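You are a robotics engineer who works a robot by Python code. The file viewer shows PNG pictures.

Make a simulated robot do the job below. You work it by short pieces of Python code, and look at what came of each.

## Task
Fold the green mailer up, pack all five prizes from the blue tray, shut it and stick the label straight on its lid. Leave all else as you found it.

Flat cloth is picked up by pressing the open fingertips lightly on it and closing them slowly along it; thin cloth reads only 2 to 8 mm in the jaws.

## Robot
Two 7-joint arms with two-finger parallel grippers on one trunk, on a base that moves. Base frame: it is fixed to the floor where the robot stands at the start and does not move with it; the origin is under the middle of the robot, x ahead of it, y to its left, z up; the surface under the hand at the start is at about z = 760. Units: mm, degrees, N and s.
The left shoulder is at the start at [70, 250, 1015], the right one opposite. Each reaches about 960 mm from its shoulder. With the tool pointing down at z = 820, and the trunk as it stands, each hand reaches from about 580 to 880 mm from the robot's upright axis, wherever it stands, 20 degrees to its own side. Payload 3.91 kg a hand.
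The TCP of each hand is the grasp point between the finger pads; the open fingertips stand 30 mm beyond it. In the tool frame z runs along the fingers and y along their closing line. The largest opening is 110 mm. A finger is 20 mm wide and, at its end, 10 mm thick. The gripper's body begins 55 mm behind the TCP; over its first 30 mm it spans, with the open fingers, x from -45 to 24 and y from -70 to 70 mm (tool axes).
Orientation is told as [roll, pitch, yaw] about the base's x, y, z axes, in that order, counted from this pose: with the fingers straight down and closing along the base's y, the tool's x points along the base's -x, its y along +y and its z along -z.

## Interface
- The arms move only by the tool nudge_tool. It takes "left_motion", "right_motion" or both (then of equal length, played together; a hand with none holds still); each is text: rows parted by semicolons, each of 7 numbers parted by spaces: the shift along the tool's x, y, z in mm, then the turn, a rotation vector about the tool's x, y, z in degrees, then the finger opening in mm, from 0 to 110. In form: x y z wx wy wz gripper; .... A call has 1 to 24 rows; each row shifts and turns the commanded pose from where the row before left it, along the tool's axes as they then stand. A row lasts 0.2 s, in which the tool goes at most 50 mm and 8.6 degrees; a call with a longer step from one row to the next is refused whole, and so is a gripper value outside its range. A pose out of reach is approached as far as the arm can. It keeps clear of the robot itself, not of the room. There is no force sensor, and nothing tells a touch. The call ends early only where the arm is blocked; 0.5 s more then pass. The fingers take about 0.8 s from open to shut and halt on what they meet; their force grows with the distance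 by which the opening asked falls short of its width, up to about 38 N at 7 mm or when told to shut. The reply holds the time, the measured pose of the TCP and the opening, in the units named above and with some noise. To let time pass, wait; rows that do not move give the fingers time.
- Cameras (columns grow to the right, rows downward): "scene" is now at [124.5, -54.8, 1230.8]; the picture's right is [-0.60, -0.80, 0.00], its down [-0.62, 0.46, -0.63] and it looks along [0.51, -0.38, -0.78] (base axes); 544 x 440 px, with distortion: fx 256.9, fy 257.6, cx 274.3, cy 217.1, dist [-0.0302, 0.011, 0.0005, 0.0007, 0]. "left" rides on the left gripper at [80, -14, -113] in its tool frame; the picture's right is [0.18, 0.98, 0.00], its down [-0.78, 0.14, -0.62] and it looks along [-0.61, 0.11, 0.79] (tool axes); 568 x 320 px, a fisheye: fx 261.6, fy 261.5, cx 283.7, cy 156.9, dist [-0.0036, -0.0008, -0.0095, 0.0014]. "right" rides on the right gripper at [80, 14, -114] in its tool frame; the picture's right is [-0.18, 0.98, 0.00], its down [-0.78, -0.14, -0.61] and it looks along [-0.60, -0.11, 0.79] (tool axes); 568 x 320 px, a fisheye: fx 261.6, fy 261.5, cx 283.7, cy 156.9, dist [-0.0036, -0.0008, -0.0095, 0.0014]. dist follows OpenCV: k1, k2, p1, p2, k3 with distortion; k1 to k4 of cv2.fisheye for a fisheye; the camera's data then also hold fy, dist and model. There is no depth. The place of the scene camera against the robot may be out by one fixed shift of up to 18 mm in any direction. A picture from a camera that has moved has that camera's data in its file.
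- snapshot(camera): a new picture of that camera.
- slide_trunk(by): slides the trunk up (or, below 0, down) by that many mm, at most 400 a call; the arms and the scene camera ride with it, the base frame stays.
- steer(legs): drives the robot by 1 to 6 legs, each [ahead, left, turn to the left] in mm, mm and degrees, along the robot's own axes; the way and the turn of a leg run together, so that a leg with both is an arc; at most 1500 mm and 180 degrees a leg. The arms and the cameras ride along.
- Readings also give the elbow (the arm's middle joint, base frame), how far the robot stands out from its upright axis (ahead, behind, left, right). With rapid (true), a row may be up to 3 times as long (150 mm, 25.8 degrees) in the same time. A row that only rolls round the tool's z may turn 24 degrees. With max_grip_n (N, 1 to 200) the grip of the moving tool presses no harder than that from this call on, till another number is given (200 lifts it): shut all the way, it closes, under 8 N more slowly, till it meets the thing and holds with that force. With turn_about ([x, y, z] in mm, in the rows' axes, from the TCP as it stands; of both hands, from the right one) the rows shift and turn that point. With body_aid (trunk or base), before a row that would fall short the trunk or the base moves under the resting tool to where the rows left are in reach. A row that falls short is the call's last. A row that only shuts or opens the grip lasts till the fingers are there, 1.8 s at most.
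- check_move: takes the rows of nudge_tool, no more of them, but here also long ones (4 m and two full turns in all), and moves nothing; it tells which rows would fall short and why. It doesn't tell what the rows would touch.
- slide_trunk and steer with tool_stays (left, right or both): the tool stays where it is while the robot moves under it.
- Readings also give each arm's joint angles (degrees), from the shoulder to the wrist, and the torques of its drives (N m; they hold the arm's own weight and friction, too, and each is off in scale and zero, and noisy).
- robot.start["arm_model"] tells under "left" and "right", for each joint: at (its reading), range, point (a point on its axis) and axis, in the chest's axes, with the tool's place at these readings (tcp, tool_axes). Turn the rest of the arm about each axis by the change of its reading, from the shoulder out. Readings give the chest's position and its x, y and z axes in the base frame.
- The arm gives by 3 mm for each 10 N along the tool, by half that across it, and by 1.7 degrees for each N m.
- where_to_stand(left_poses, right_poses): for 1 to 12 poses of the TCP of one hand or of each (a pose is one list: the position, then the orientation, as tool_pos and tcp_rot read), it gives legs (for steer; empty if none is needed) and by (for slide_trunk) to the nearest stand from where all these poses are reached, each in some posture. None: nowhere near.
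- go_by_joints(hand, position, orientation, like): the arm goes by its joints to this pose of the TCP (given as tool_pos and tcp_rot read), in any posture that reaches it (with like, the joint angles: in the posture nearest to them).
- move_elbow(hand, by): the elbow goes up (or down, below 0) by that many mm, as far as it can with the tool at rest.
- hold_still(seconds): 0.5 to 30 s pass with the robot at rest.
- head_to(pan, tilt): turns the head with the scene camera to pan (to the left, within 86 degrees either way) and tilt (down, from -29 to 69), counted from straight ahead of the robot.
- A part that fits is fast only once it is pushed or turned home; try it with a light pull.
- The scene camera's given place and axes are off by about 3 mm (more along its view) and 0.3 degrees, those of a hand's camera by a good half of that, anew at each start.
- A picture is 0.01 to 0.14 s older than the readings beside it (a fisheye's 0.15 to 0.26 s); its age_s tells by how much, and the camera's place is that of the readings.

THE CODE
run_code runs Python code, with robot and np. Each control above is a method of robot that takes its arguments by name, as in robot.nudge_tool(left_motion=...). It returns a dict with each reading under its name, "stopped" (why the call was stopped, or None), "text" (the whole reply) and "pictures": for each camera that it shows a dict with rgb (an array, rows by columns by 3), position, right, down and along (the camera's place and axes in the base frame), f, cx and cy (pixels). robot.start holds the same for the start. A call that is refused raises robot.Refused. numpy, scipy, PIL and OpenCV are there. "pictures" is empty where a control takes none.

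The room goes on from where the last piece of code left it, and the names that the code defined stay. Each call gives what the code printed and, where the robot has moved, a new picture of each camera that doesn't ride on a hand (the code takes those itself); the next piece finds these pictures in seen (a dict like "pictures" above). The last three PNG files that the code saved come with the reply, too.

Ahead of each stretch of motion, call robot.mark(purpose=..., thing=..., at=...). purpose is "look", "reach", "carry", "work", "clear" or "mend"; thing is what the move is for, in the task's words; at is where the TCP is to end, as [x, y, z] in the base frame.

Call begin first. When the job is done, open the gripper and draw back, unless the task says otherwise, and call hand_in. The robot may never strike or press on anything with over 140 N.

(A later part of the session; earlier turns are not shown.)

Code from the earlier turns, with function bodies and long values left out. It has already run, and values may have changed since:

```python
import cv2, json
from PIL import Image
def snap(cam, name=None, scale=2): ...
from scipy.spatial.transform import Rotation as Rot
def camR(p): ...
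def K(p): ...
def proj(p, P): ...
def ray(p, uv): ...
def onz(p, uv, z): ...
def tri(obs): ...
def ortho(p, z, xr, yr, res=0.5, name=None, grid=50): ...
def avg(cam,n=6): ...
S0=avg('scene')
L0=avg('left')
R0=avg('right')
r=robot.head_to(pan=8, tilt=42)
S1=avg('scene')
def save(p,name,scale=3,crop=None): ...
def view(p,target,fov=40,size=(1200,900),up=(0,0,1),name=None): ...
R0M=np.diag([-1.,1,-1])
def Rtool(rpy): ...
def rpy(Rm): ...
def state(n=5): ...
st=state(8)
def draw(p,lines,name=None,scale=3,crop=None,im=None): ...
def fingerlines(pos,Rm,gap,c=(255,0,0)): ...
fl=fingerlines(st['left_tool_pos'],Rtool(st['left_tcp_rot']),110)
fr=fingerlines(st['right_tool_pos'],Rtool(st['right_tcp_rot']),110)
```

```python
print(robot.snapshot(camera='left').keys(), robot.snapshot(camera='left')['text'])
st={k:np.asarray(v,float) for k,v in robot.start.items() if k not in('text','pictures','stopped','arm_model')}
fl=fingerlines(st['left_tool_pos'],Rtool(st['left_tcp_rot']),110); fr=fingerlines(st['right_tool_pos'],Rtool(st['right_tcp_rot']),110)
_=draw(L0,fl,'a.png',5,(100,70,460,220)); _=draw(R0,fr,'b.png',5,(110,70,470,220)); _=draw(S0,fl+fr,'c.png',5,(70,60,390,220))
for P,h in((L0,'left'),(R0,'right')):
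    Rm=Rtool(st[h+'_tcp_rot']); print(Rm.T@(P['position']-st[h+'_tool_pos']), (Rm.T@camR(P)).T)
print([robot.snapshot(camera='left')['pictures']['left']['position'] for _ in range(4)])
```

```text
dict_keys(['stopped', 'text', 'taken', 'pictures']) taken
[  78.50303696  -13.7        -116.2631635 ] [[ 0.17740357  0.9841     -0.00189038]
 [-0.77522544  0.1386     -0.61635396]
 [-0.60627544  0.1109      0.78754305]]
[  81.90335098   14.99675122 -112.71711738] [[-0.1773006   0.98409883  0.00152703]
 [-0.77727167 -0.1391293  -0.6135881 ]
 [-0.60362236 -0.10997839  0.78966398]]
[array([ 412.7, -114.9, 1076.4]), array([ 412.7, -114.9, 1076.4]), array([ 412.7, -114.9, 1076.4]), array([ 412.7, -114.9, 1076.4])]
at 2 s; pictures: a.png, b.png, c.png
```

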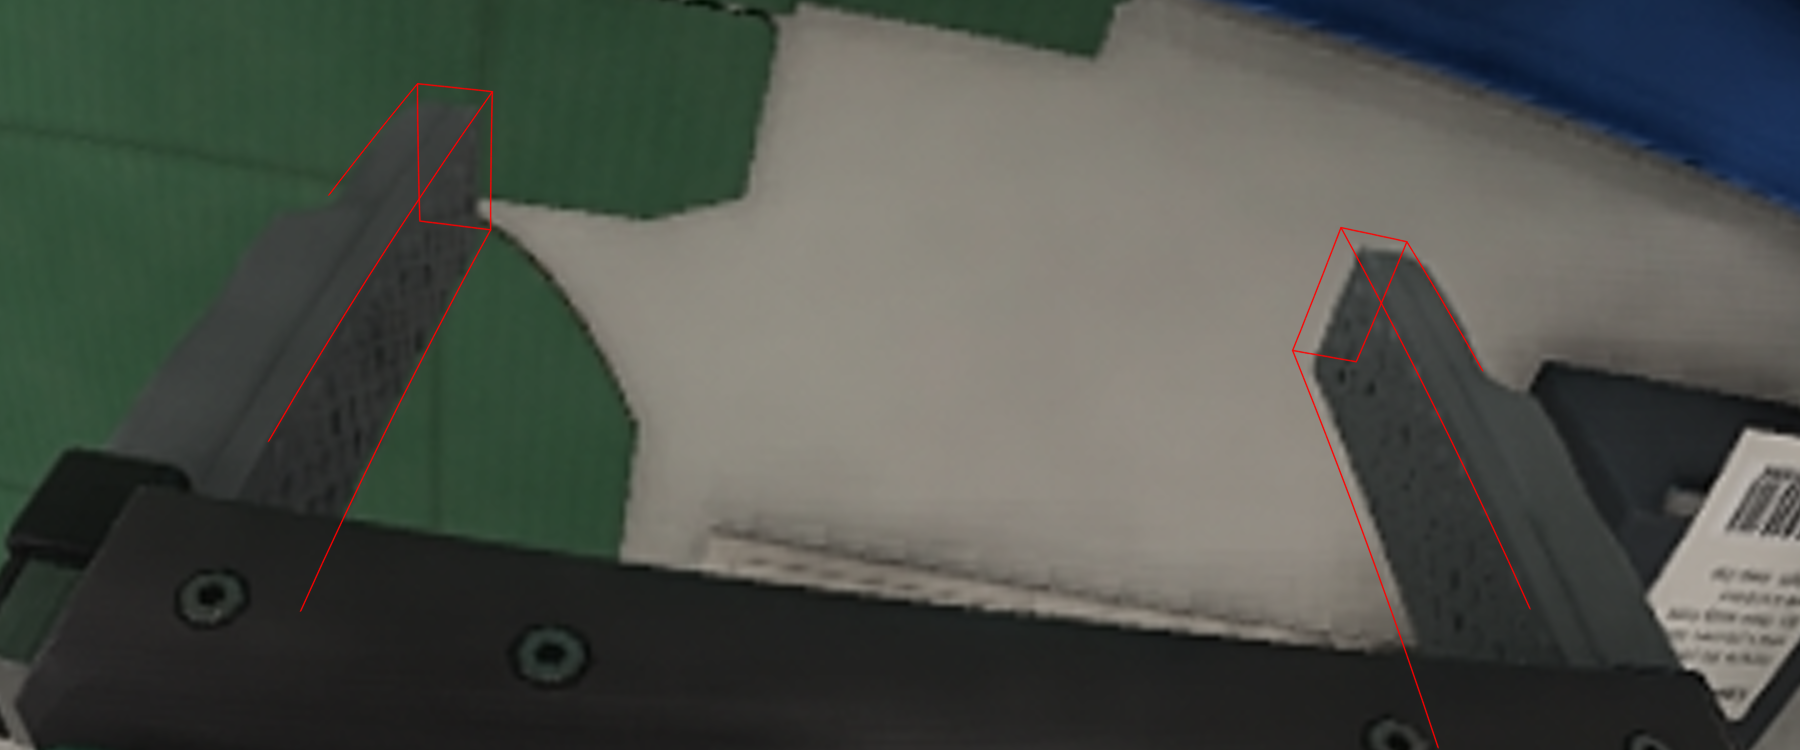

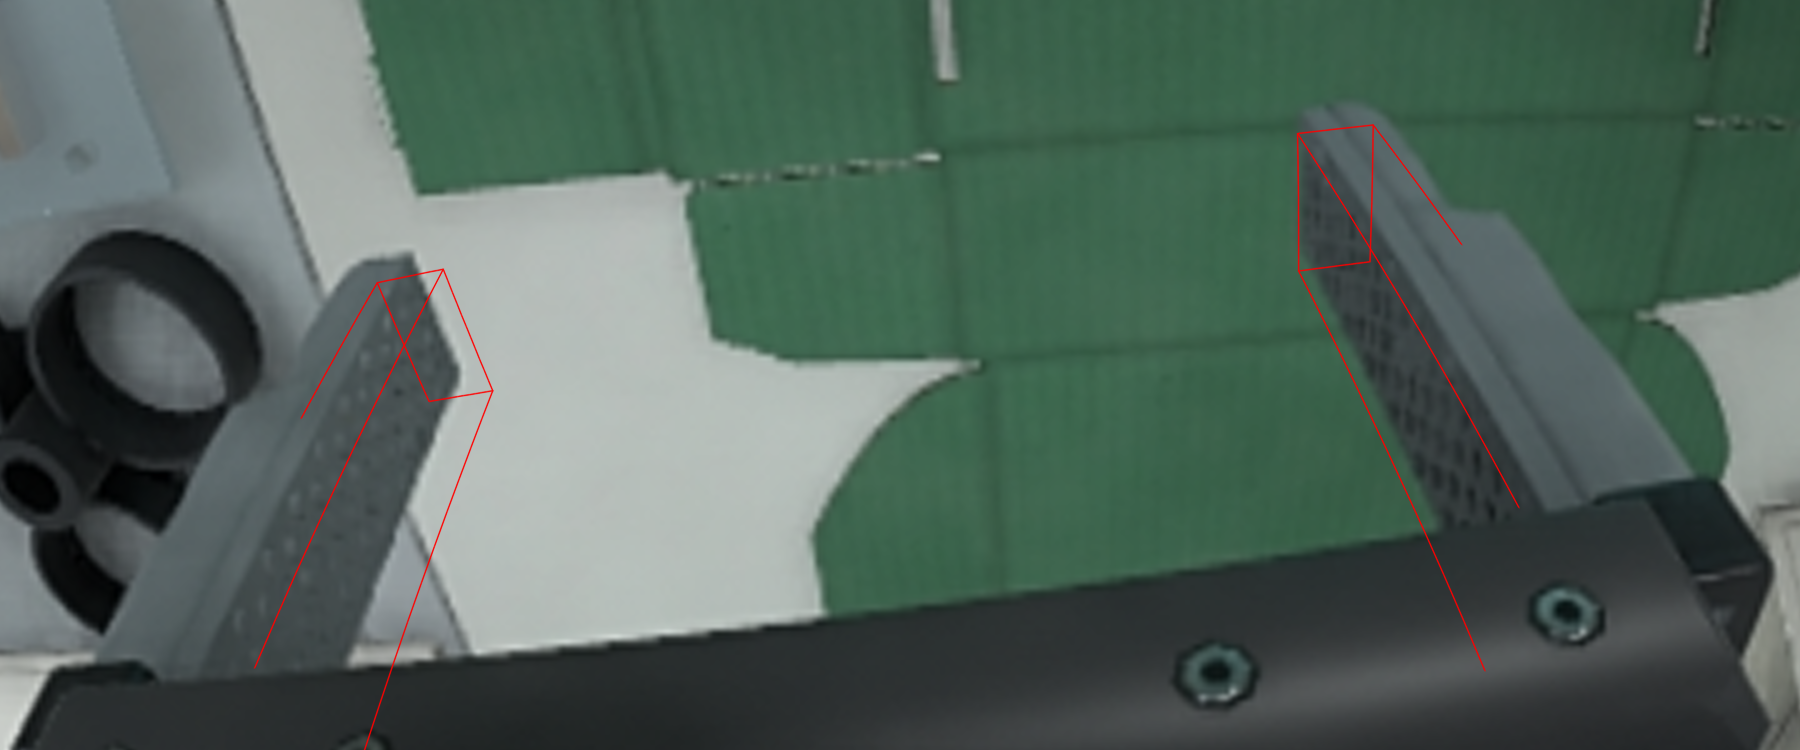

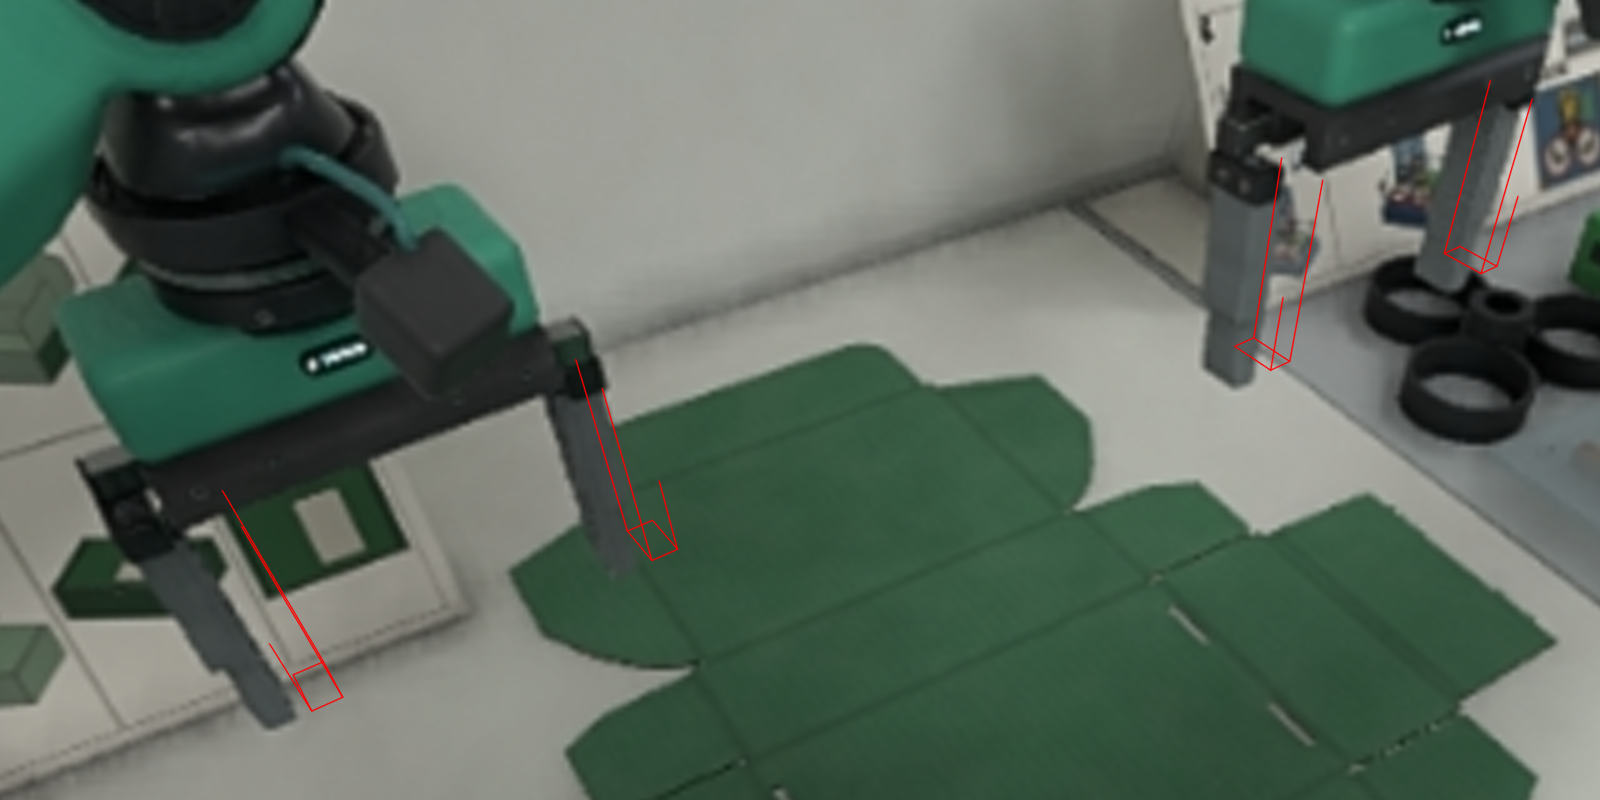

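```python
from scipy.optimize import least_squares
def o2px(p,c,r,z=760,x1=720,y1=150,res=0.55): return proj(p,[[x1-r*res,y1-c*res,z]])[0]
def c2px(c,r,off,s): return np.array([(c+0.5)/s-0.5+off[0],(r+0.5)/s-0.5+off[1]])
F={'sLB':{'S':(613,430),'L':(645,430),'R':(639,438)},'sLF':{'S':(603,581),'R':(627,591)},
   'sRB':{'S':(1031,458),'L':(1077,459),'R':(1068,467)},'sRF':{'S':(1021,610),'R':(1057,620)},
   'cLB':{'S':(335,352),'L':(359,353),'R':(353,359)},'cLF':{'S':(319,616),'R':(334,626)},
   'cRB':{'S':(1316,422),'R':(1359,431)},'cRF':{'S':(1299,685),'R':(1342,697)},
   'eBL':{'S':(485,252),'L':(514,250),'R':(506,258)},'eBR':{'S':(1184,298),'L':(1237,298),'R':(1223,307)}}
cams={'S':S0,'L':L0,'R':R0}
TP={h:(st[h+'_tool_pos'],Rtool(st[h+'_tcp_rot'])) for h in('left','right')}
def tw(h,q): return TP[h][0]+TP[h][1]@np.asarray(q,float)
fo=[('L',tw('left',[10,-55,30]),c2px(472,100,(100,70),5)),('L',tw('left',[-10,-55,30]),c2px(477,243,(100,70),5)),
    ('L',tw('left',[10,55,30]),c2px(1362,249,(100,70),5)),('L',tw('left',[-10,55,30]),c2px(1315,372,(100,70),5)),
    ('R',tw('right',[10,-55,30]),c2px(412,253,(110,70),5)),('R',tw('right',[-10,-55,30]),c2px(460,374,(110,70),5)),
    ('R',tw('right',[10,55,30]),c2px(1302,107,(110,70),5)),('R',tw('right',[-10,55,30]),c2px(1298,248,(110,70),5)),
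    ('S',tw('left',[10,55,30]),c2px(295,717,(70,60),5)),('S',tw('left',[10,65,30]),c2px(268,729,(70,60),5)),
    ('S',tw('left',[10,-55,30]),c2px(612,577,(70,60),5)),
    ('S',tw('right',[10,65,30]),c2px(1236,387,(70,60),5)),('S',tw('right',[-10,65,30]),c2px(1204,364,(70,60),5)),
    ('S',tw('right',[10,-55,30]),c2px(1447,290,(70,60),5))]
def adj(p,d):
    q=dict(p); Rc=camR(p)@Rot.from_rotvec(np.radians(d[3:6])).as_matrix()
    q['position']=np.asarray(p['position'])+d[:3]; q['right'],q['down'],q['along']=Rc.T; return q
names=list(F)
def res(x):
    cs={k:adj(cams[k],x[6*i:6*i+6]) for i,k in enumerate('SLR')}
    z=x[18]; out=[]
    for j,n in enumerate(names):
        P=np.r_[x[19+2*j:21+2*j],z]
        for k,v in F[n].items(): out+=list((proj(cs[k],[P])[0]-o2px(cams[k],*v))/0.5)
    for k,P,uv in fo: out+=list((proj(cs[k],[P])[0]-uv)/0.7)
    out+=list(x[0:3]/12)+list(x[3:6]/0.3)
    for i in(6,12): out+=list(x[i:i+3]/2)+list(x[i+3:i+6]/0.2)
    return np.array(out)
x0=np.r_[np.zeros(18),762,np.concatenate([[720-F[n]['R'][1]*.55,150-F[n]['R'][0]*.55] for n in names])]
sol=least_squares(res,x0); x=sol.x
np.set_printoptions(precision=2,suppress=True,linewidth=160)
print(x[:18].reshape(3,6),x[18]); print(dict(zip(names,x[19:].reshape(-1,2).round(1).tolist())))
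print(sol.fun.round(1)); print(np.sqrt(np.diag(np.linalg.inv(sol.jac.T@sol.jac)))[:19])
CAL={'scene':x[:6].copy()}
for h,i in(('left',6),('right',12)):
    d=x[i:i+6].copy(); d[:3]=camR(cams[h[0].upper()]).T@d[:3]; CAL[h]=d
def fix(p,cam):
    d=CAL[cam].copy()
    if cam!='scene': d[:3]=camR(p)@d[:3]
    return adj(p,d)
for h in('left','right'):
    q=fix(cams[h[0].upper()],h); print(TP[h][1].T@(q['position']-TP[h][0]))
```

```text
[[ -1.53 -11.87   2.83   0.08   0.35  -0.11]
 [  1.93  -0.15  -7.27   0.08  -0.    -0.08]
 [  5.46   1.35  -4.41  -0.11  -0.07  -0.13]] 759.5185330120368
{'sLB': [483.4, -203.4], 'sLF': [399.8, -197.6], 'sRB': [468.0, -436.5], 'sRF': [384.3, -430.8], 'cLB': [525.1, -49.3], 'cLF': [380.5, -40.0], 'cRB': [487.7, -595.2], 'cRF': [342.6, -586.0], 'eBL': [580.4, -132.4], 'eBR': [555.2, -521.2]}
[-0.1 -0.3 -0.2 -0.5  0.4  0.4 -0.2 -0.2 -0.1 -0.2  0.3 -0.3 -0.4 -0.3  0.4  0.3 -0.1 -0.6  0.1 -0.2 -0.   0.4 -0.1  0.4 -0.2 -0.4 -0.6 -0.2 -0.6 -0.4  0.3
  0.1  0.1  0.1 -0.2 -0.4 -0.  -0.2  0.1  0.4  0.3  0.1 -0.6 -0.1  0.7  0.5  0.6  0.1 -0.1  0.2  1.4  0.5 -0.2  0.7 -0.  -1.3 -1.3 -0.2 -0.1 -1.2  1.1  0.4
 -1.1  0.1  0.4  1.   0.9 -0.2 -0.4  0.4  0.2  0.3  0.   0.2 -0.9 -0.2  0.6  0.1 -0.1 -1.   0.2  0.3  1.2 -0.4  1.  -0.1 -3.6  0.4 -0.  -0.4  2.7  0.7 -2.2
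 -0.5 -0.3 -0.7]
[1.74 1.71 1.59 0.19 0.18 0.11 0.55 0.49 0.57 0.16 0.13 0.1  0.51 0.49 0.55 0.14 0.14 0.09 1.27]
[  76.56  -13.84 -108.99]
[  76.45   16.34 -108.29]
at 2 s; pictures: none, as the robot has not moved
```

```python
fo2=[]
for k,P,uv in fo:
    for h in('left','right'):
        q=TP[h][1].T@(P-TP[h][0])
        if np.abs(q).max()<70: fo2.append((k,h,q,uv))
def res(x):
    cs={k:adj(cams[k],x[6*i:6*i+6]) for i,k in enumerate('SLR')}
    z=x[18]; out=[]
    for j,n in enumerate(names):
        P=np.r_[x[19+2*j:21+2*j],z]
        for k,v in F[n].items(): out+=list((proj(cs[k],[P])[0]-o2px(cams[k],*v))/0.4)
    g,t,w=x[-3:]
    for k,h,q,uv in fo2:
        qq=q+np.array([np.sign(q[0])*w,np.sign(q[1])*g,t]); out+=list((proj(cs[k],[tw(h,qq)])[0]-uv)/0.7)
    out+=list(x[0:3]/12)+list(x[3:6]/0.3)
    for i in(6,12): out+=list(x[i:i+3]/2)+list(x[i+3:i+6]/0.2)
    out+=[g/2,t/1.5,w/1]
    return np.array(out)
sol=least_squares(res,np.r_[x0,0,0,0]); x=sol.x
print(x[:18].reshape(3,6),x[18],x[-3:]); print(dict(zip(names,x[19:-3].reshape(-1,2).round(1).tolist())))
print(sol.fun.round(1)); print(np.sqrt(np.diag(np.linalg.inv(sol.jac.T@sol.jac)))[:19])
CAL={'scene':x[:6].copy()}
for h,i in(('left',6),('right',12)):
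    d=x[i:i+6].copy(); d[:3]=camR(cams[h[0].upper()]).T@d[:3]; CAL[h]=d
for h in('left','right'):
    q=fix(cams[h[0].upper()],h); print(TP[h][1].T@(q['position']-TP[h][0]))
FP=dict(zip(names,x[19:-3].reshape(-1,2))); ZT=x[18]
cen=np.mean([FP[k] for k in('sLB','sLF','sRB','sRF')],0)
dv=(FP['cLB']+FP['cLF']-FP['cRB']-FP['cRF']); yaw0=np.degrees(np.arctan2(dv[1],dv[0]))-90
print(cen,yaw0)
BOX={'o':np.r_[cen,ZT],'yaw':yaw0}
def BR(b=None):
    b=b or BOX; return Rot.from_euler('z',b['yaw'],degrees=True).as_matrix()
def b2w(P,b=None):
    b=b or BOX; return np.asarray(P,float)@BR(b).T+b['o']
def w2b(P,b=None):
    b=b or BOX; return (np.asarray(P,float)-b['o'])@BR(b)
def borth(p,Z,xr,yr,res=0.5,name=None,grid=20,b=None):
    xs=np.arange(xr[1],xr[0],-res); ys=np.arange(yr[1],yr[0],-res)
    X,Y=np.meshgrid(xs,ys,indexing='ij')
    uv=proj(p,b2w(np.stack([X,Y,np.full_like(X,Z)],-1),b)).astype(np.float32)
    im=np.ascontiguousarray(cv2.remap(np.asarray(p['rgb']).astype(np.uint8),uv[...,0],uv[...,1],cv2.INTER_CUBIC))
    im=np.clip((im/255.)**0.8*1.15*255,0,255).astype(np.uint8)
    if grid:
        for x_ in np.arange(np.ceil(xr[0]/grid)*grid,xr[1],grid):
            r=int(round((xr[1]-x_)/res)); cv2.putText(im,str(int(x_)),(2,r+4),0,0.4,(255,0,0),1)
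            for y in np.arange(np.ceil(yr[0]/grid)*grid,yr[1],grid):
                c=int(round((yr[1]-y)/res)); cv2.circle(im,(c,r),1,(255,255,0),-1)
        for y in np.arange(np.ceil(yr[0]/grid)*grid,yr[1],grid):
            c=int(round((yr[1]-y)/res)); cv2.putText(im,str(int(y)),(c-14,12),0,0.36,(255,0,0),1)
    if name: Image.fromarray(im).save(name)
    return im
_=borth(fix(S0,'scene'),0,(-220,420),(-330,330),0.5,'a.png')
_=borth(fix(R0,'right'),0,(-100,260),(-300,300),0.4,'b.png')
_=borth(fix(S1,'scene'),0,(-220,420),(-100,680),0.5,'c.png')
```

```text
[[ -1.42 -10.56   5.73   0.1    0.46  -0.11]
 [  1.28  -0.48  -3.66   0.06   0.06  -0.05]
 [  4.84   1.73  -0.86  -0.12  -0.14  -0.16]] 762.5119586821038 [ 0.69 -2.46 -0.23]
{'sLB': [482.9, -203.4], 'sLF': [399.3, -197.4], 'sRB': [467.6, -436.6], 'sRF': [383.8, -430.8], 'cLB': [524.7, -49.2], 'cLF': [380.1, -39.8], 'cRB': [487.4, -595.6], 'cRF': [342.0, -586.4], 'eBL': [580.1, -132.4], 'eBR': [555.0, -521.4]}
[-0.  -0.4 -0.1 -0.5  0.4  0.5 -0.2 -0.2 -0.  -0.2  0.5 -0.4 -0.4 -0.4  0.5  0.4  0.  -0.7  0.1 -0.3 -0.1  0.5 -0.3  0.4 -0.1 -0.5 -0.6 -0.2 -0.6 -0.4  0.3
  0.   0.1  0.1 -0.1 -0.5  0.  -0.2  0.   0.4  0.4  0.1 -0.8 -0.1  0.8  0.6  0.7  0.3 -0.1  0.2  0.9  1.1 -0.7  0.1  0.2 -0.6 -0.7 -0.7 -0.4 -0.5  0.4 -0.1
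 -0.6  0.7  0.9  0.4  0.6 -0.1 -0.7  0.4  1.  -0.1 -0.5  0.5 -1.2  0.3  0.6  0.2 -0.1 -0.9  0.5  0.3  1.5 -0.4  0.6 -0.2 -1.8  0.3  0.3 -0.3  2.4  0.9 -0.4
 -0.6 -0.7 -0.8  0.3 -1.6 -0.2]
[1.67 1.76 1.86 0.19 0.18 0.11 0.68 0.5  1.17 0.16 0.13 0.09 0.64 0.49 1.16 0.14 0.13 0.09 1.52]
[  77.21  -14.18 -112.6 ]
[  77.07   16.73 -111.85]
[ 433.41 -317.06] -3.943524704449189
at 2 s; pictures: a.png, b.png, c.png
```

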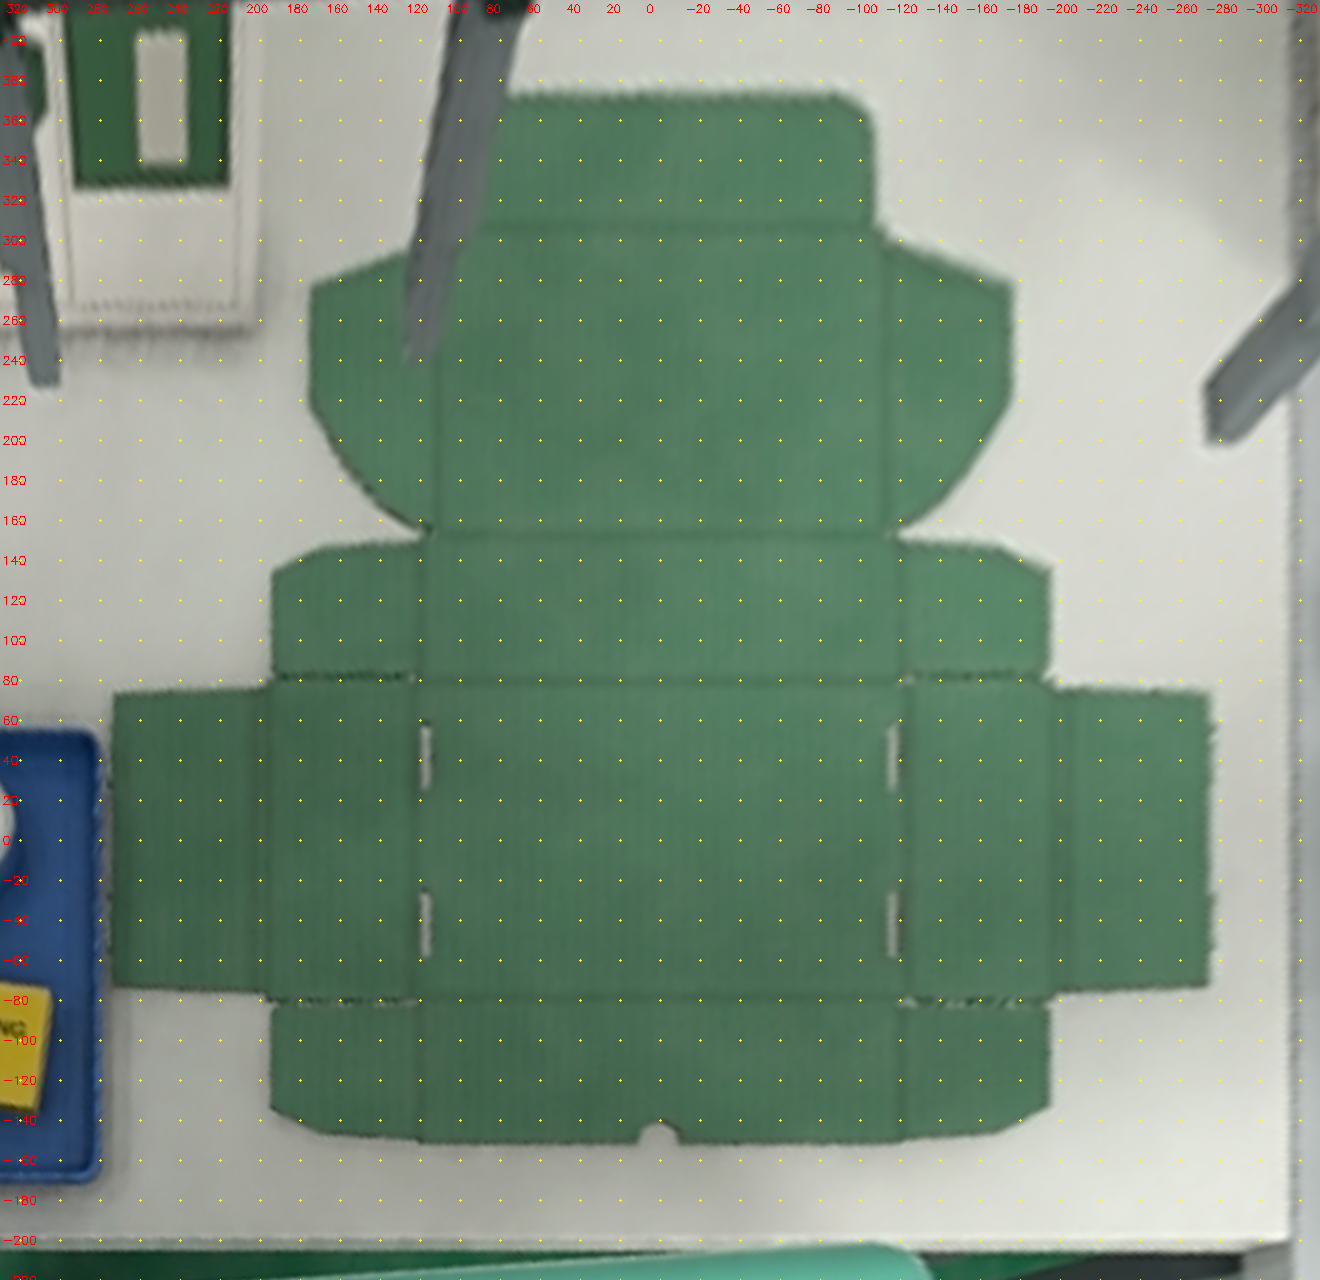

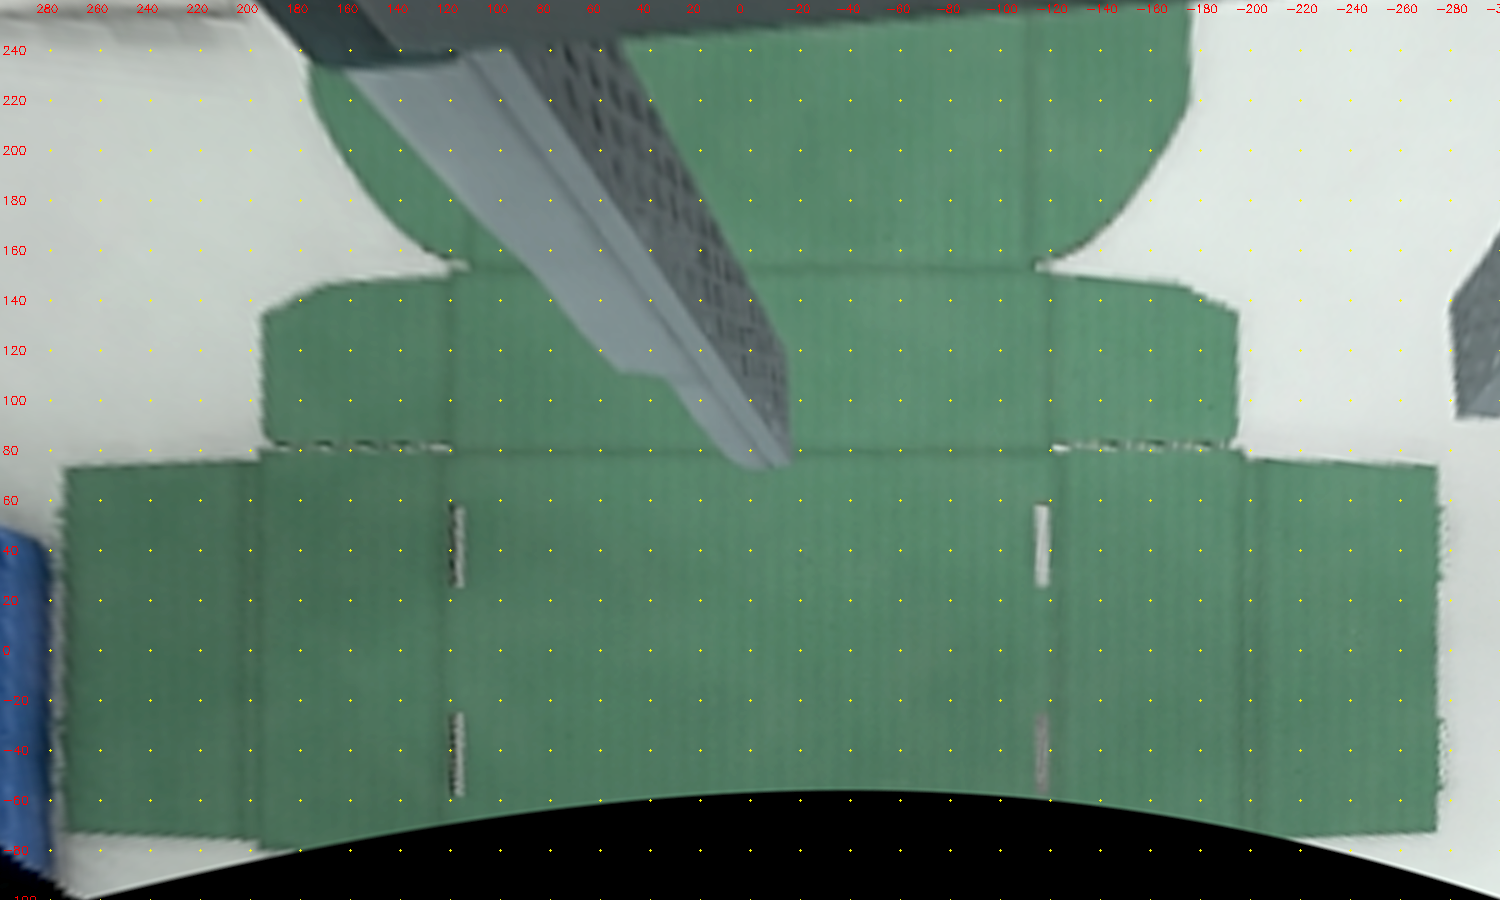

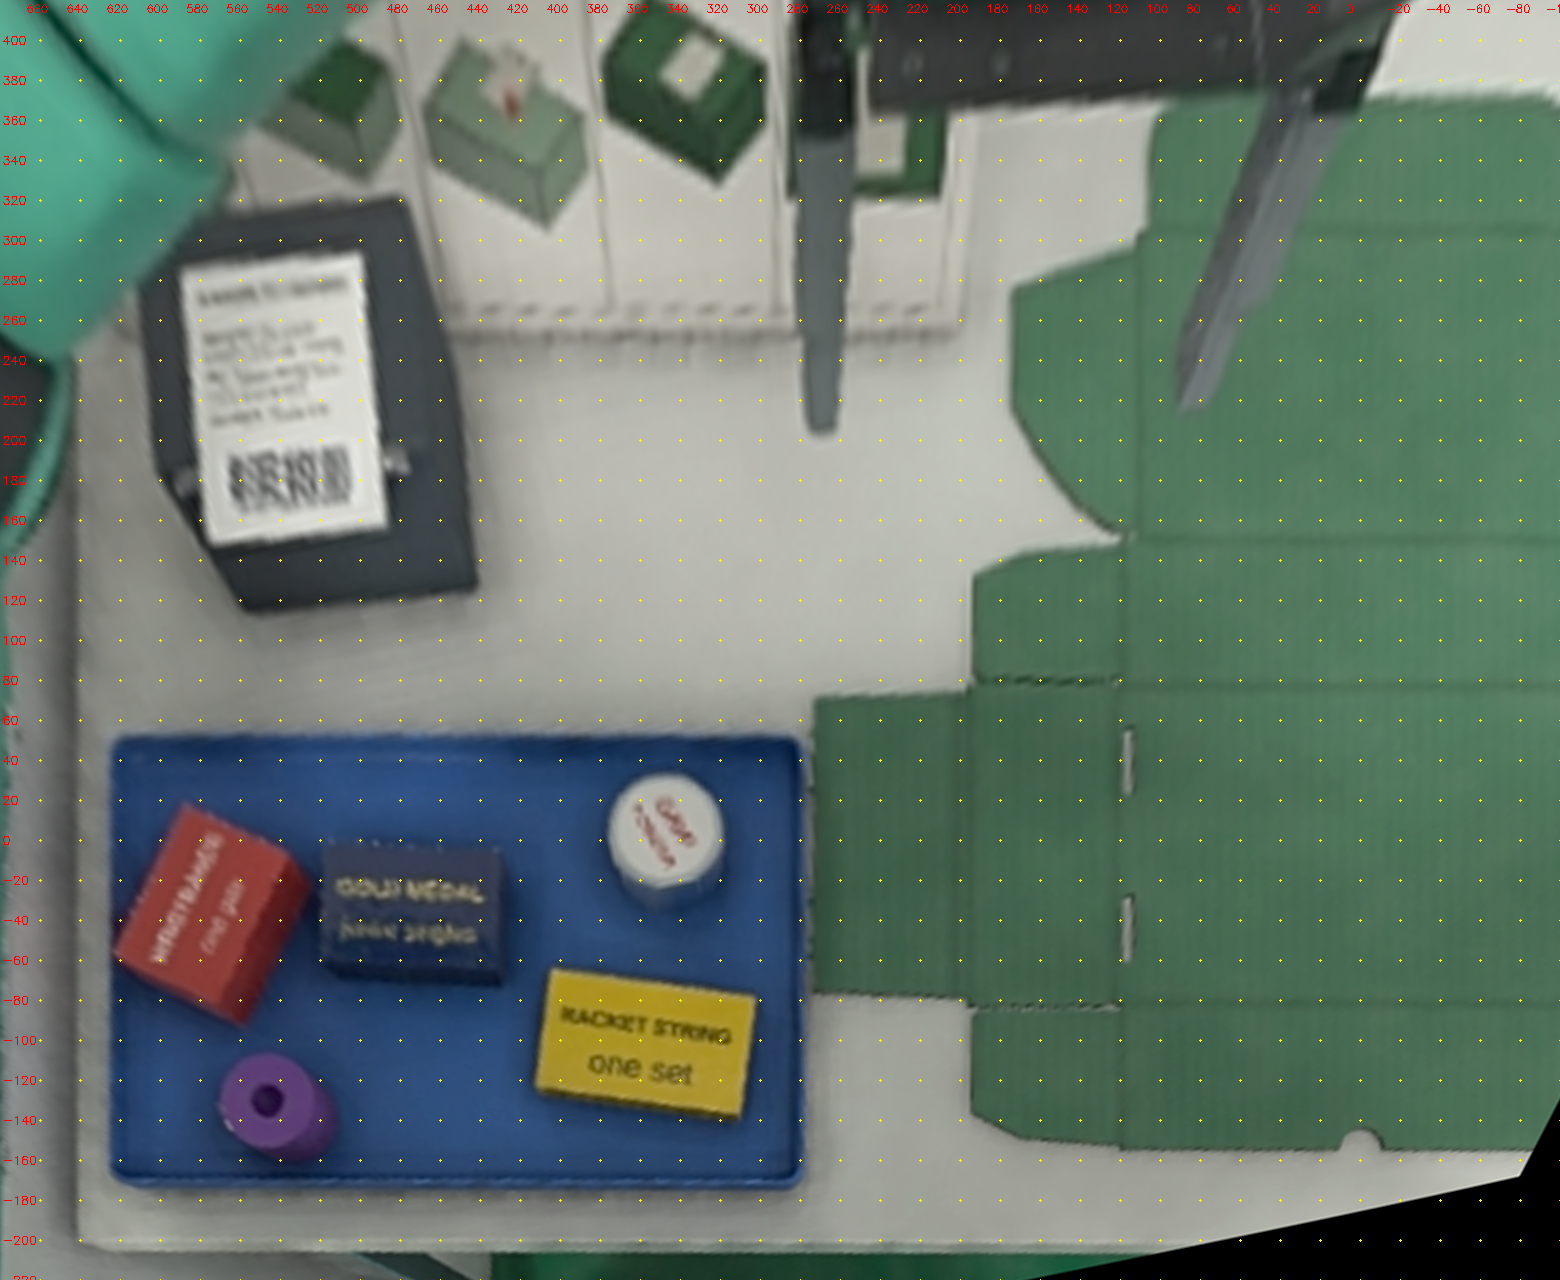

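```python
AM=robot.start['arm_model']
def rotm(a,t):
    a=np.asarray(a,float); a=a/np.linalg.norm(a); Kx=np.array([[0,-a[2],a[1]],[a[2],0,-a[0]],[-a[1],a[0],0]])
    return np.eye(3)+np.sin(t)*Kx+(1-np.cos(t))*Kx@Kx
def fk(h,q,full=False):
    m=AM[h]; Rm=np.eye(3); t=np.zeros(3); pts=[]; axs=[]
    for i in range(7):
        p=np.array(m['point'][i]); a=np.array(m['axis'][i])
        pts.append(Rm@p+t); axs.append(Rm@a)
        Ri=rotm(a,np.radians(q[i]-m['at'][i])); t=t+Rm@(p-Ri@p); Rm=Rm@Ri
    P=Rm@np.array(m['tcp'])+t; Rt=Rm@np.array(m['tool_axes']).T
    return (P,Rt,np.array(pts),np.array(axs)) if full else (P,Rt)
def ik(h,P,Rt,q0,it=60,pull=0.0):
    lo,hi=np.array(AM[h]['range']).T; q=np.array(q0,float)
    for _ in range(it):
        p,r,pts,axs=fk(h,q,True)
        e=np.r_[P-p,200*Rot.from_matrix(Rt@r.T).as_rotvec()]
        J=np.r_[np.cross(axs,p-pts).T,200*axs.T]*np.pi/180
        w=np.clip(np.minimum(q-lo,hi-q)/25,0.05,1)
        Jp=(w[:,None]*J.T)@np.linalg.inv(J@(w[:,None]*J.T)+0.02*np.eye(6))
        g=np.clip(30-(q-lo),0,None)-np.clip(30-(hi-q),0,None)
        dq=Jp@e+pull*(np.eye(7)-Jp@J)@g
        dq*=min(1,15/max(np.abs(dq).max(),1e-9)); q=np.clip(q+dq,lo,hi)
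        if np.linalg.norm(e)<0.05 and pull==0: break
    p,r=fk(h,q); err=np.linalg.norm(np.r_[P-p,200*Rot.from_matrix(Rt@r.T).as_rotvec()])
    return q,err,np.minimum(q-lo,hi-q).min()
def Rb(yaw=0,lx=0,ly=0):
    # tool in box axes: yaw about the vertical, then the hand's top leans lx deg towards +X and ly deg towards +Y
    return rotm([1,0,0],-np.radians(ly))@rotm([0,1,0],np.radians(lx))@rotm([0,0,1],np.radians(yaw))@R0M
def tipP(tip,Rm,off=(0,0,30)): return np.asarray(tip,float)-Rm@np.asarray(off,float)
tests={'left':[('hold tilt',[-20,65,0],Rb(0,-35,0)),('hold',[-10,65,0],Rb(0)),('side',[0,220,0],Rb(0)),('side2',[0,120,30],Rb(0,0,35)),('ear',[30,180,25],Rb(-90,0,35)),
   ('tray1',[-40,560,10],Rb(0)),('tray2',[-130,530,10],Rb(0)),('place',[0,-60,10],Rb(0)),('label',[150,500,70],Rb(90,-70,0))],
 'right':[('tuck',[318,-50,0],Rb(90)),('lidup',[79,-50,260],Rb(90)),('lidover',[-60,-50,220],Rb(90)),('front',[-96,-70,0],Rb(90)),('front2',[-40,-70,40],Rb(90,-20,0)),('side',[0,-220,0],Rb(0)),('side2',[0,-120,30],Rb(0,0,-35)),('ear',[30,-180,25],Rb(90,0,-35)),('earF',[-40,-180,25],Rb(90,0,0))]}
seeds={'left':[[40,50,-50,100,60,-80,40],[60,30,-70,90,90,-90,0],[20,60,-30,110,30,-60,-40]],'right':[[40,50,50,100,-60,-80,-40],[60,30,70,90,-90,-90,0],[60,70,-50,110,100,-100,40],[40,50,-50,100,60,-80,40]]}
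for bx,by,hh in [(-435,0,0),(-435,0,120),(-435,0,200),(-480,0,120),(-480,0,200),(-480,60,160)]:
    print('stand',bx,by,hh)
    for h in tests:
        o=[]
        for n,tip,Rm in tests[h]:
            P=tipP(tip,Rm)-np.array([bx+4,by,1019.2+hh-ZT])
            best=max((ik(h,P,Rm,s,50,0.3) for s in seeds[h]),key=lambda a:a[2]-a[1]*5)
            o.append(f"{n}:{best[2]:.0f}"+('' if best[1]<2 else '!'))
        print('  ',h,' '.join(o))
print(w2b([0,0,0]))
for uv in[(1400/3,590/3),(1200/3,578/3),(1550/3,606/3)]: print(w2b(onz(fix(S1,'scene'),uv,760)))
for uv in[(600/3,378/3),(850/3,303/3)]: print(w2b(onz(fix(S0,'scene'),uv,760)))
```

```text
stand -435 0 0
   left hold tilt:3 hold:21 side:15 side2:15 ear:21 tray1:29 tray2:14 place:30 label:22
   right tuck:27 lidup:29 lidover:22 front:8 front2:5 side:15 side2:15 ear:21 earF:9
stand -435 0 120
   left hold tilt:11 hold:25 side:20 side2:20 ear:26 tray1:33 tray2:19 place:30 label:30
   right tuck:28 lidup:29 lidover:15 front:13 front2:9 side:20 side2:20 ear:26 earF:13
stand -435 0 200
   left hold tilt:20 hold:29 side:26 side2:27 ear:33 tray1:39 tray2:25 place:30 label:39
   right tuck:24 lidup:30 lidover:14 front:20 front2:15 side:26 side2:27 ear:33 earF:19
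stand -480 0 120
   left hold tilt:16 hold:30 side:27 side2:28 ear:34 tray1:39 tray2:24 place:30 label:36
   right tuck:14 lidup:29 lidover:22 front:19 front2:15 side:27 side2:28 ear:34 earF:20
stand -480 0 200
   left hold tilt:24 hold:30 side:32 side2:34 ear:40 tray1:45 tray2:30 place:30 label:45
   right tuck:14! lidup:29 lidover:21 front:26 front2:21 side:30 side2:34 ear:40 earF:26
stand -480 60 160
   left hold tilt:21 hold:30 side:29 side2:31 ear:36 tray1:35 tray2:20 place:25 label:35
   right tuck:19 lidup:29 lidover:16 front:18 front2:13 side:30 side2:31 ear:39 earF:21
[-454.19  286.51 -762.51]
[[ 452.23 -175.6    -2.51]]
[[428.49  32.8   -2.51]]
[[ 456.31 -322.84   -2.51]]
[[462.96  14.23  -2.51]]
[[ 456.1  -320.46   -2.51]]
at 2 s; pictures: none, as the robot has not moved
```

```python
LAST={}
def upd(r,show=True):
    for k,v in r.items():
        if k not in('text','pictures','stopped'):
            try: LAST[k]=np.asarray(v,float)
            except Exception: LAST[k]=v
    if show:
        print('t',r.get('t'),'stopped',r['stopped'])
        for h in('left','right'):
            print(' ',h,'box',w2b(LAST[h+'_tool_pos']).round(1),'rot',LAST[h+'_tcp_rot'],'gap',LAST[h+'_finger_gap'],'q',LAST[h+'_joint angles'].round(0))
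    return r
robot.mark(purpose="reach", thing="green mailer", at=[480,-380,1110])
r=upd(robot.slide_trunk(by=150))
r=upd(robot.steer(legs=[[-12,-272,-4]]))
r=upd(robot.head_to(pan=0,tilt=55)); print(r['text'])
S2=avg('scene'); save(S2,'a.png')
```

```text
t 4.2 stopped None
  left box [ 42.9 219.1 347.9] rot [0.  0.1 0. ] gap 110.1 q [  85.    1.  -65.   93.   86. -115.   90.]
  right box [  -3.3 -133.1  371.7] rot [0.1 0.2 0. ] gap 109.9 q [  77.   82.  -50.  119.  -78.  115. -141.]
t 6.2 stopped None
  left box [ 33.3 -78.  346.3] rot [-0.1  0.2 -4.1] gap 110.1 q [  85.    1.  -65.   93.   86. -115.   90.]
  right box [ -38.  -428.1  372.9] rot [ 0.   0.1 -4.1] gap 109.9 q [  77.   81.  -50.  119.  -78.  115. -141.]
t 7.4 stopped None
  left box [ 32.9 -80.6 347.6] rot [ 0.2  0.2 -4.2] gap 110.1 q [  85.    1.  -65.   93.   86. -115.   90.]
  right box [ -37.6 -431.2  372.6] rot [ 0.   0.1 -4.2] gap 109.9 q [  77.   81.  -50.  119.  -78.  115. -141.]
t: 7.4
left_tool_pos: [460.7, -399.7, 1110.1]
left_tcp_rot: [0.2, 0.2, -4.2]
left_finger_gap: 110.1
left_joint angles: [85.0, 1.0, -64.9, 93.3, 86.0, -115.2, 90.3]
left_joint torques: [22.91, -2.56, 10.13, 2.21, 0.0, -0.12, 0.01]
left_elbow: [467.3, -61.3, 1140.6]
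right_tool_pos: [366.2, -744.7, 1135.1]
right_tcp_rot: [0.0, 0.1, -4.2]
right_finger_gap: 109.9
right_joint angles: [77.4, 81.3, -50.1, 118.6, -77.9, 114.8, -140.7]
right_joint torques: [10.03, 3.66, 7.65, -0.84, 0.11, -0.1, -0.06]
right_elbow: [77.3, -917.4, 1163.5]
trunk travel left (down, up): [-602.0, 338.0]
robot x, y, heading: [-25.9, -268.3, -4.4]
stands out: [546.0, 290.0, 317.0, 722.0]
chest position: [-18.0, -268.4, 1170.4]
chest axes: [[0.9973, -0.0728, -0.0034], [0.0728, 0.9973, 0.0019], [0.0033, -0.0022, 1.0]]
head pan, tilt: [0.0, 55.0]
at 7 s; pictures: scene, a.png
```

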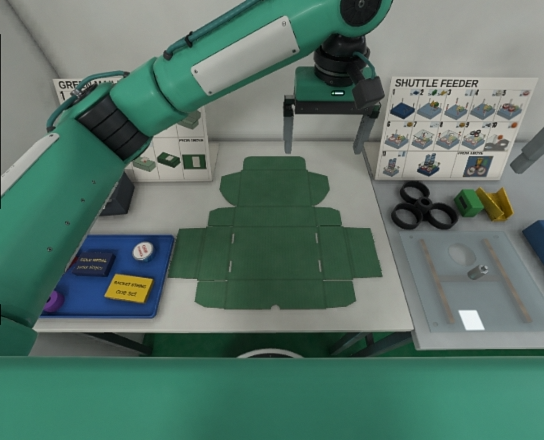

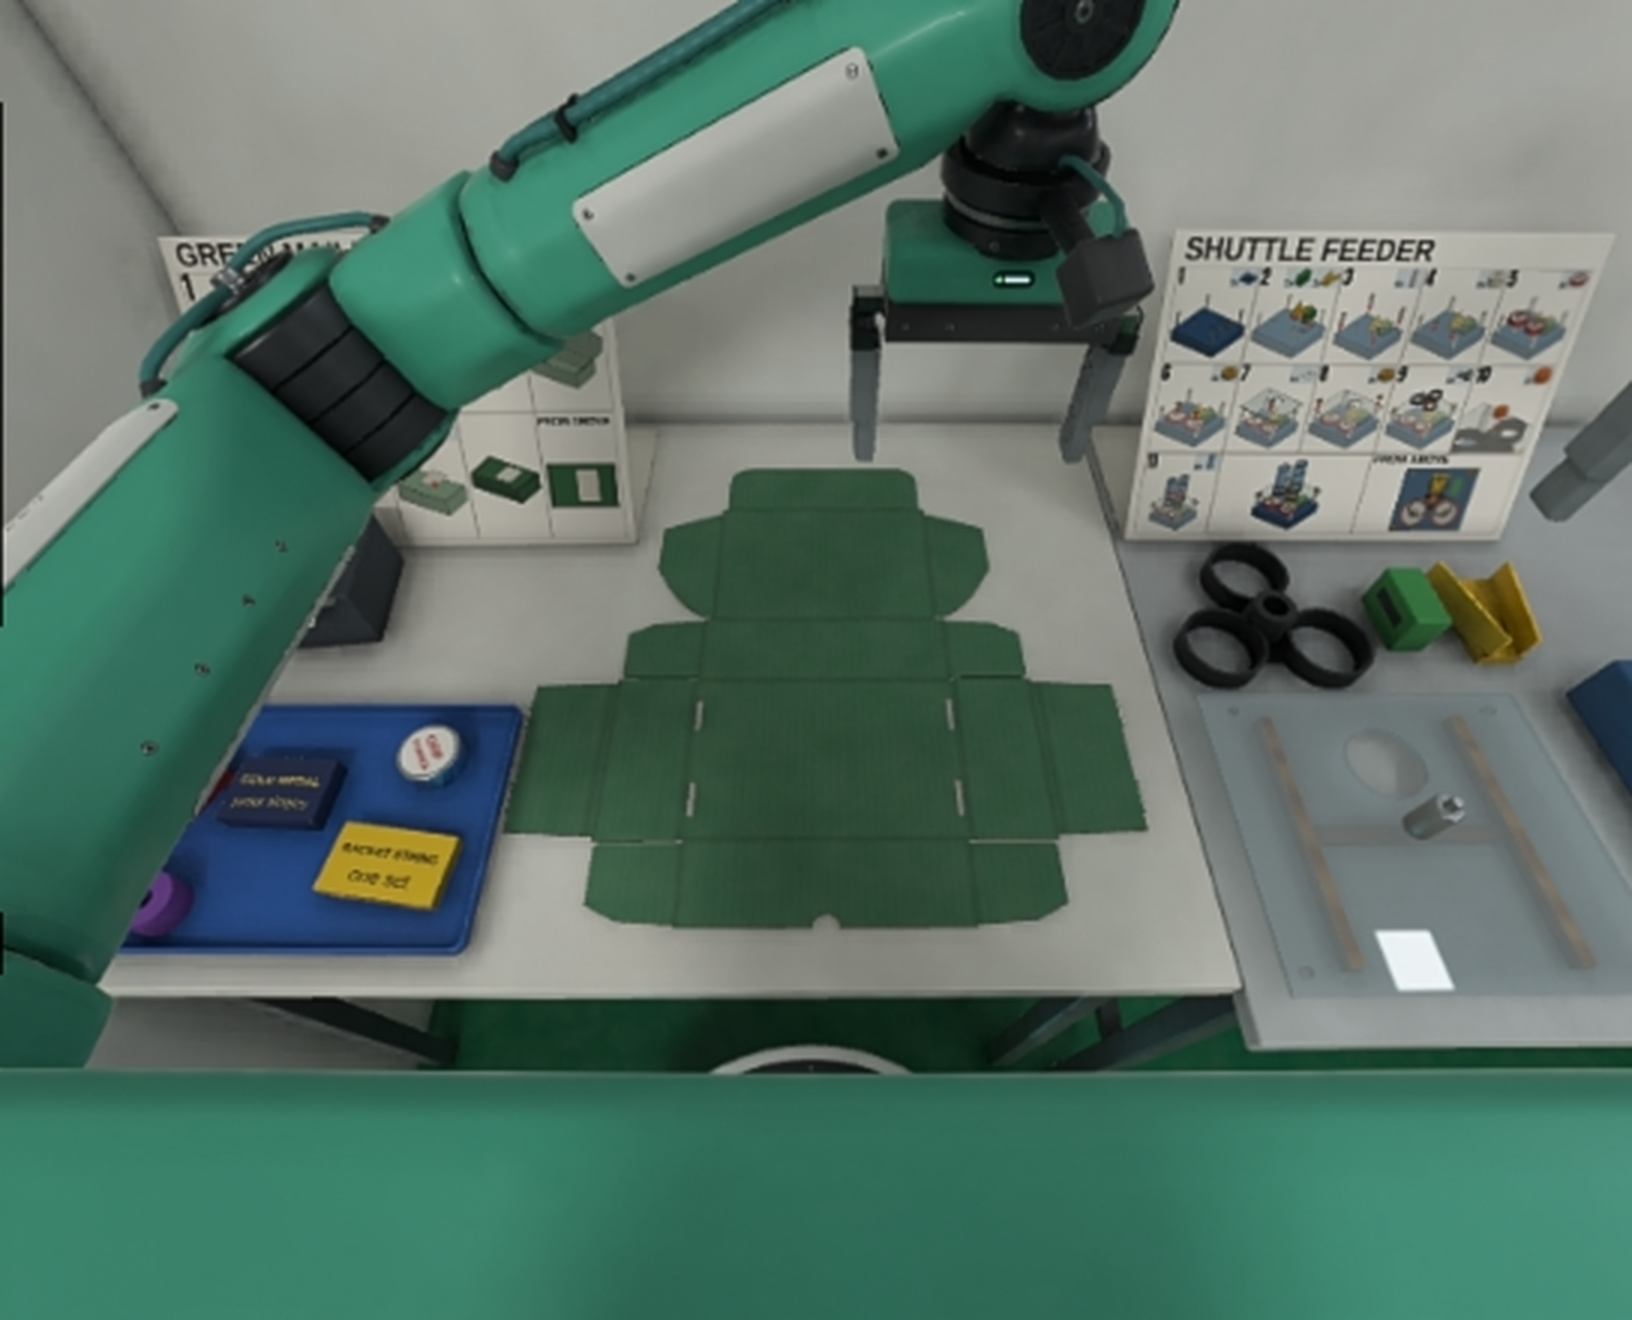

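```python
def T_(R=np.eye(3),t=(0,0,0)):
    M=np.eye(4); M[:3,:3]=R; M[:3,3]=t; return M
def hinge(p,a,deg):
    R=rotm(a,np.radians(deg)); p=np.array(p,float); return T_(R,p-R@p)
ANG0=dict(front=0,back=0,lid=0,tuck=0,eFL=0,eFR=0,eBL=0,eBR=0,wL=0,wR=0,oL=0,sL=0,iL=0,oR=0,sR=0,iR=0)
def panels(a):
    a={**ANG0,**a}; P={}; I=np.eye(4)
    def add(n,T,pts): P[n]=(np.c_[np.array(pts,float),np.zeros(len(pts)),np.ones(len(pts))]@T.T)[:,:3]
    add('base',I,[(-79,-123),(79,-123),(79,123),(-79,123)])
    Tf=hinge((-79,0,0),(0,1,0),a['front']); add('front',Tf,[(-79,-120),(-151,-120),(-151,120),(-79,120)])
    Tb=hinge((79,0,0),(0,-1,0),a['back']); add('back',Tb,[(79,-120),(152.5,-120),(152.5,120),(79,120)])
    Tl=Tb@hinge((152.5,0,0),(0,-1,0),a['lid']); add('lid',Tl,[(152.5,-112),(307,-112),(307,112),(152.5,112)])
    Tt=Tl@hinge((307,0,0),(0,-1,0),a['tuck']); add('tuck',Tt,[(307,-108),(358,-106),(369,-101),(373,-90),(373,90),(369,101),(358,106),(307,108)])
    for s,k in((1,'L'),(-1,'R')):
        add('eF'+k,Tf@hinge((0,s*120,0),(s,0,0),a['eF'+k]),[(-82,s*120),(-83,s*194),(-134,s*194),(-146,s*171),(-149,s*120)])
        add('eB'+k,Tb@hinge((0,s*120,0),(s,0,0),a['eB'+k]),[(82,s*120),(83,s*194),(135,s*194),(146,s*171),(150,s*120)])
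        add('w'+k,Tl@hinge((0,s*112,0),(s,0,0),a['w'+k]),[(156,s*112),(157,s*122),(168,s*141),(190,s*160),(220,s*176),(277,s*176),(300,s*112)])
        To=hinge((0,s*123,0),(s,0,0),a['o'+k]); add('o'+k,To,[(-80,s*123),(80,s*123),(80,s*196),(-80,s*196)])
        Ts=To@hinge((0,s*196,0),(s,0,0),a['s'+k]); add('s'+k,Ts,[(-76,s*196),(76,s*196),(76,s*204),(-76,s*204)])
        Ti=Ts@hinge((0,s*204,0),(s,0,0),a['i'+k]); add('i'+k,Ti,[(-76,s*204),(76,s*204),(73,s*274),(-73,s*274)])
    return P
def boxlines(a,c=(255,60,60),only=None,b=None):
    return [(b2w(np.r_[p,p[:1]],b),c) for n,p in panels(a).items() if only is None or n in only]
def shot(cam,n=3): return fix(avg(cam,n),cam)
L2=shot('left'); R2=shot('right')
_=draw(fix(S2,'scene'),boxlines({}),'a.png',6,(150,140,400,320))
_=draw(L2,boxlines({}),'b.png',3)
_=draw(R2,boxlines({}),'c.png',3)
```

```text
at 7 s; pictures: a.png, b.png, c.png
```

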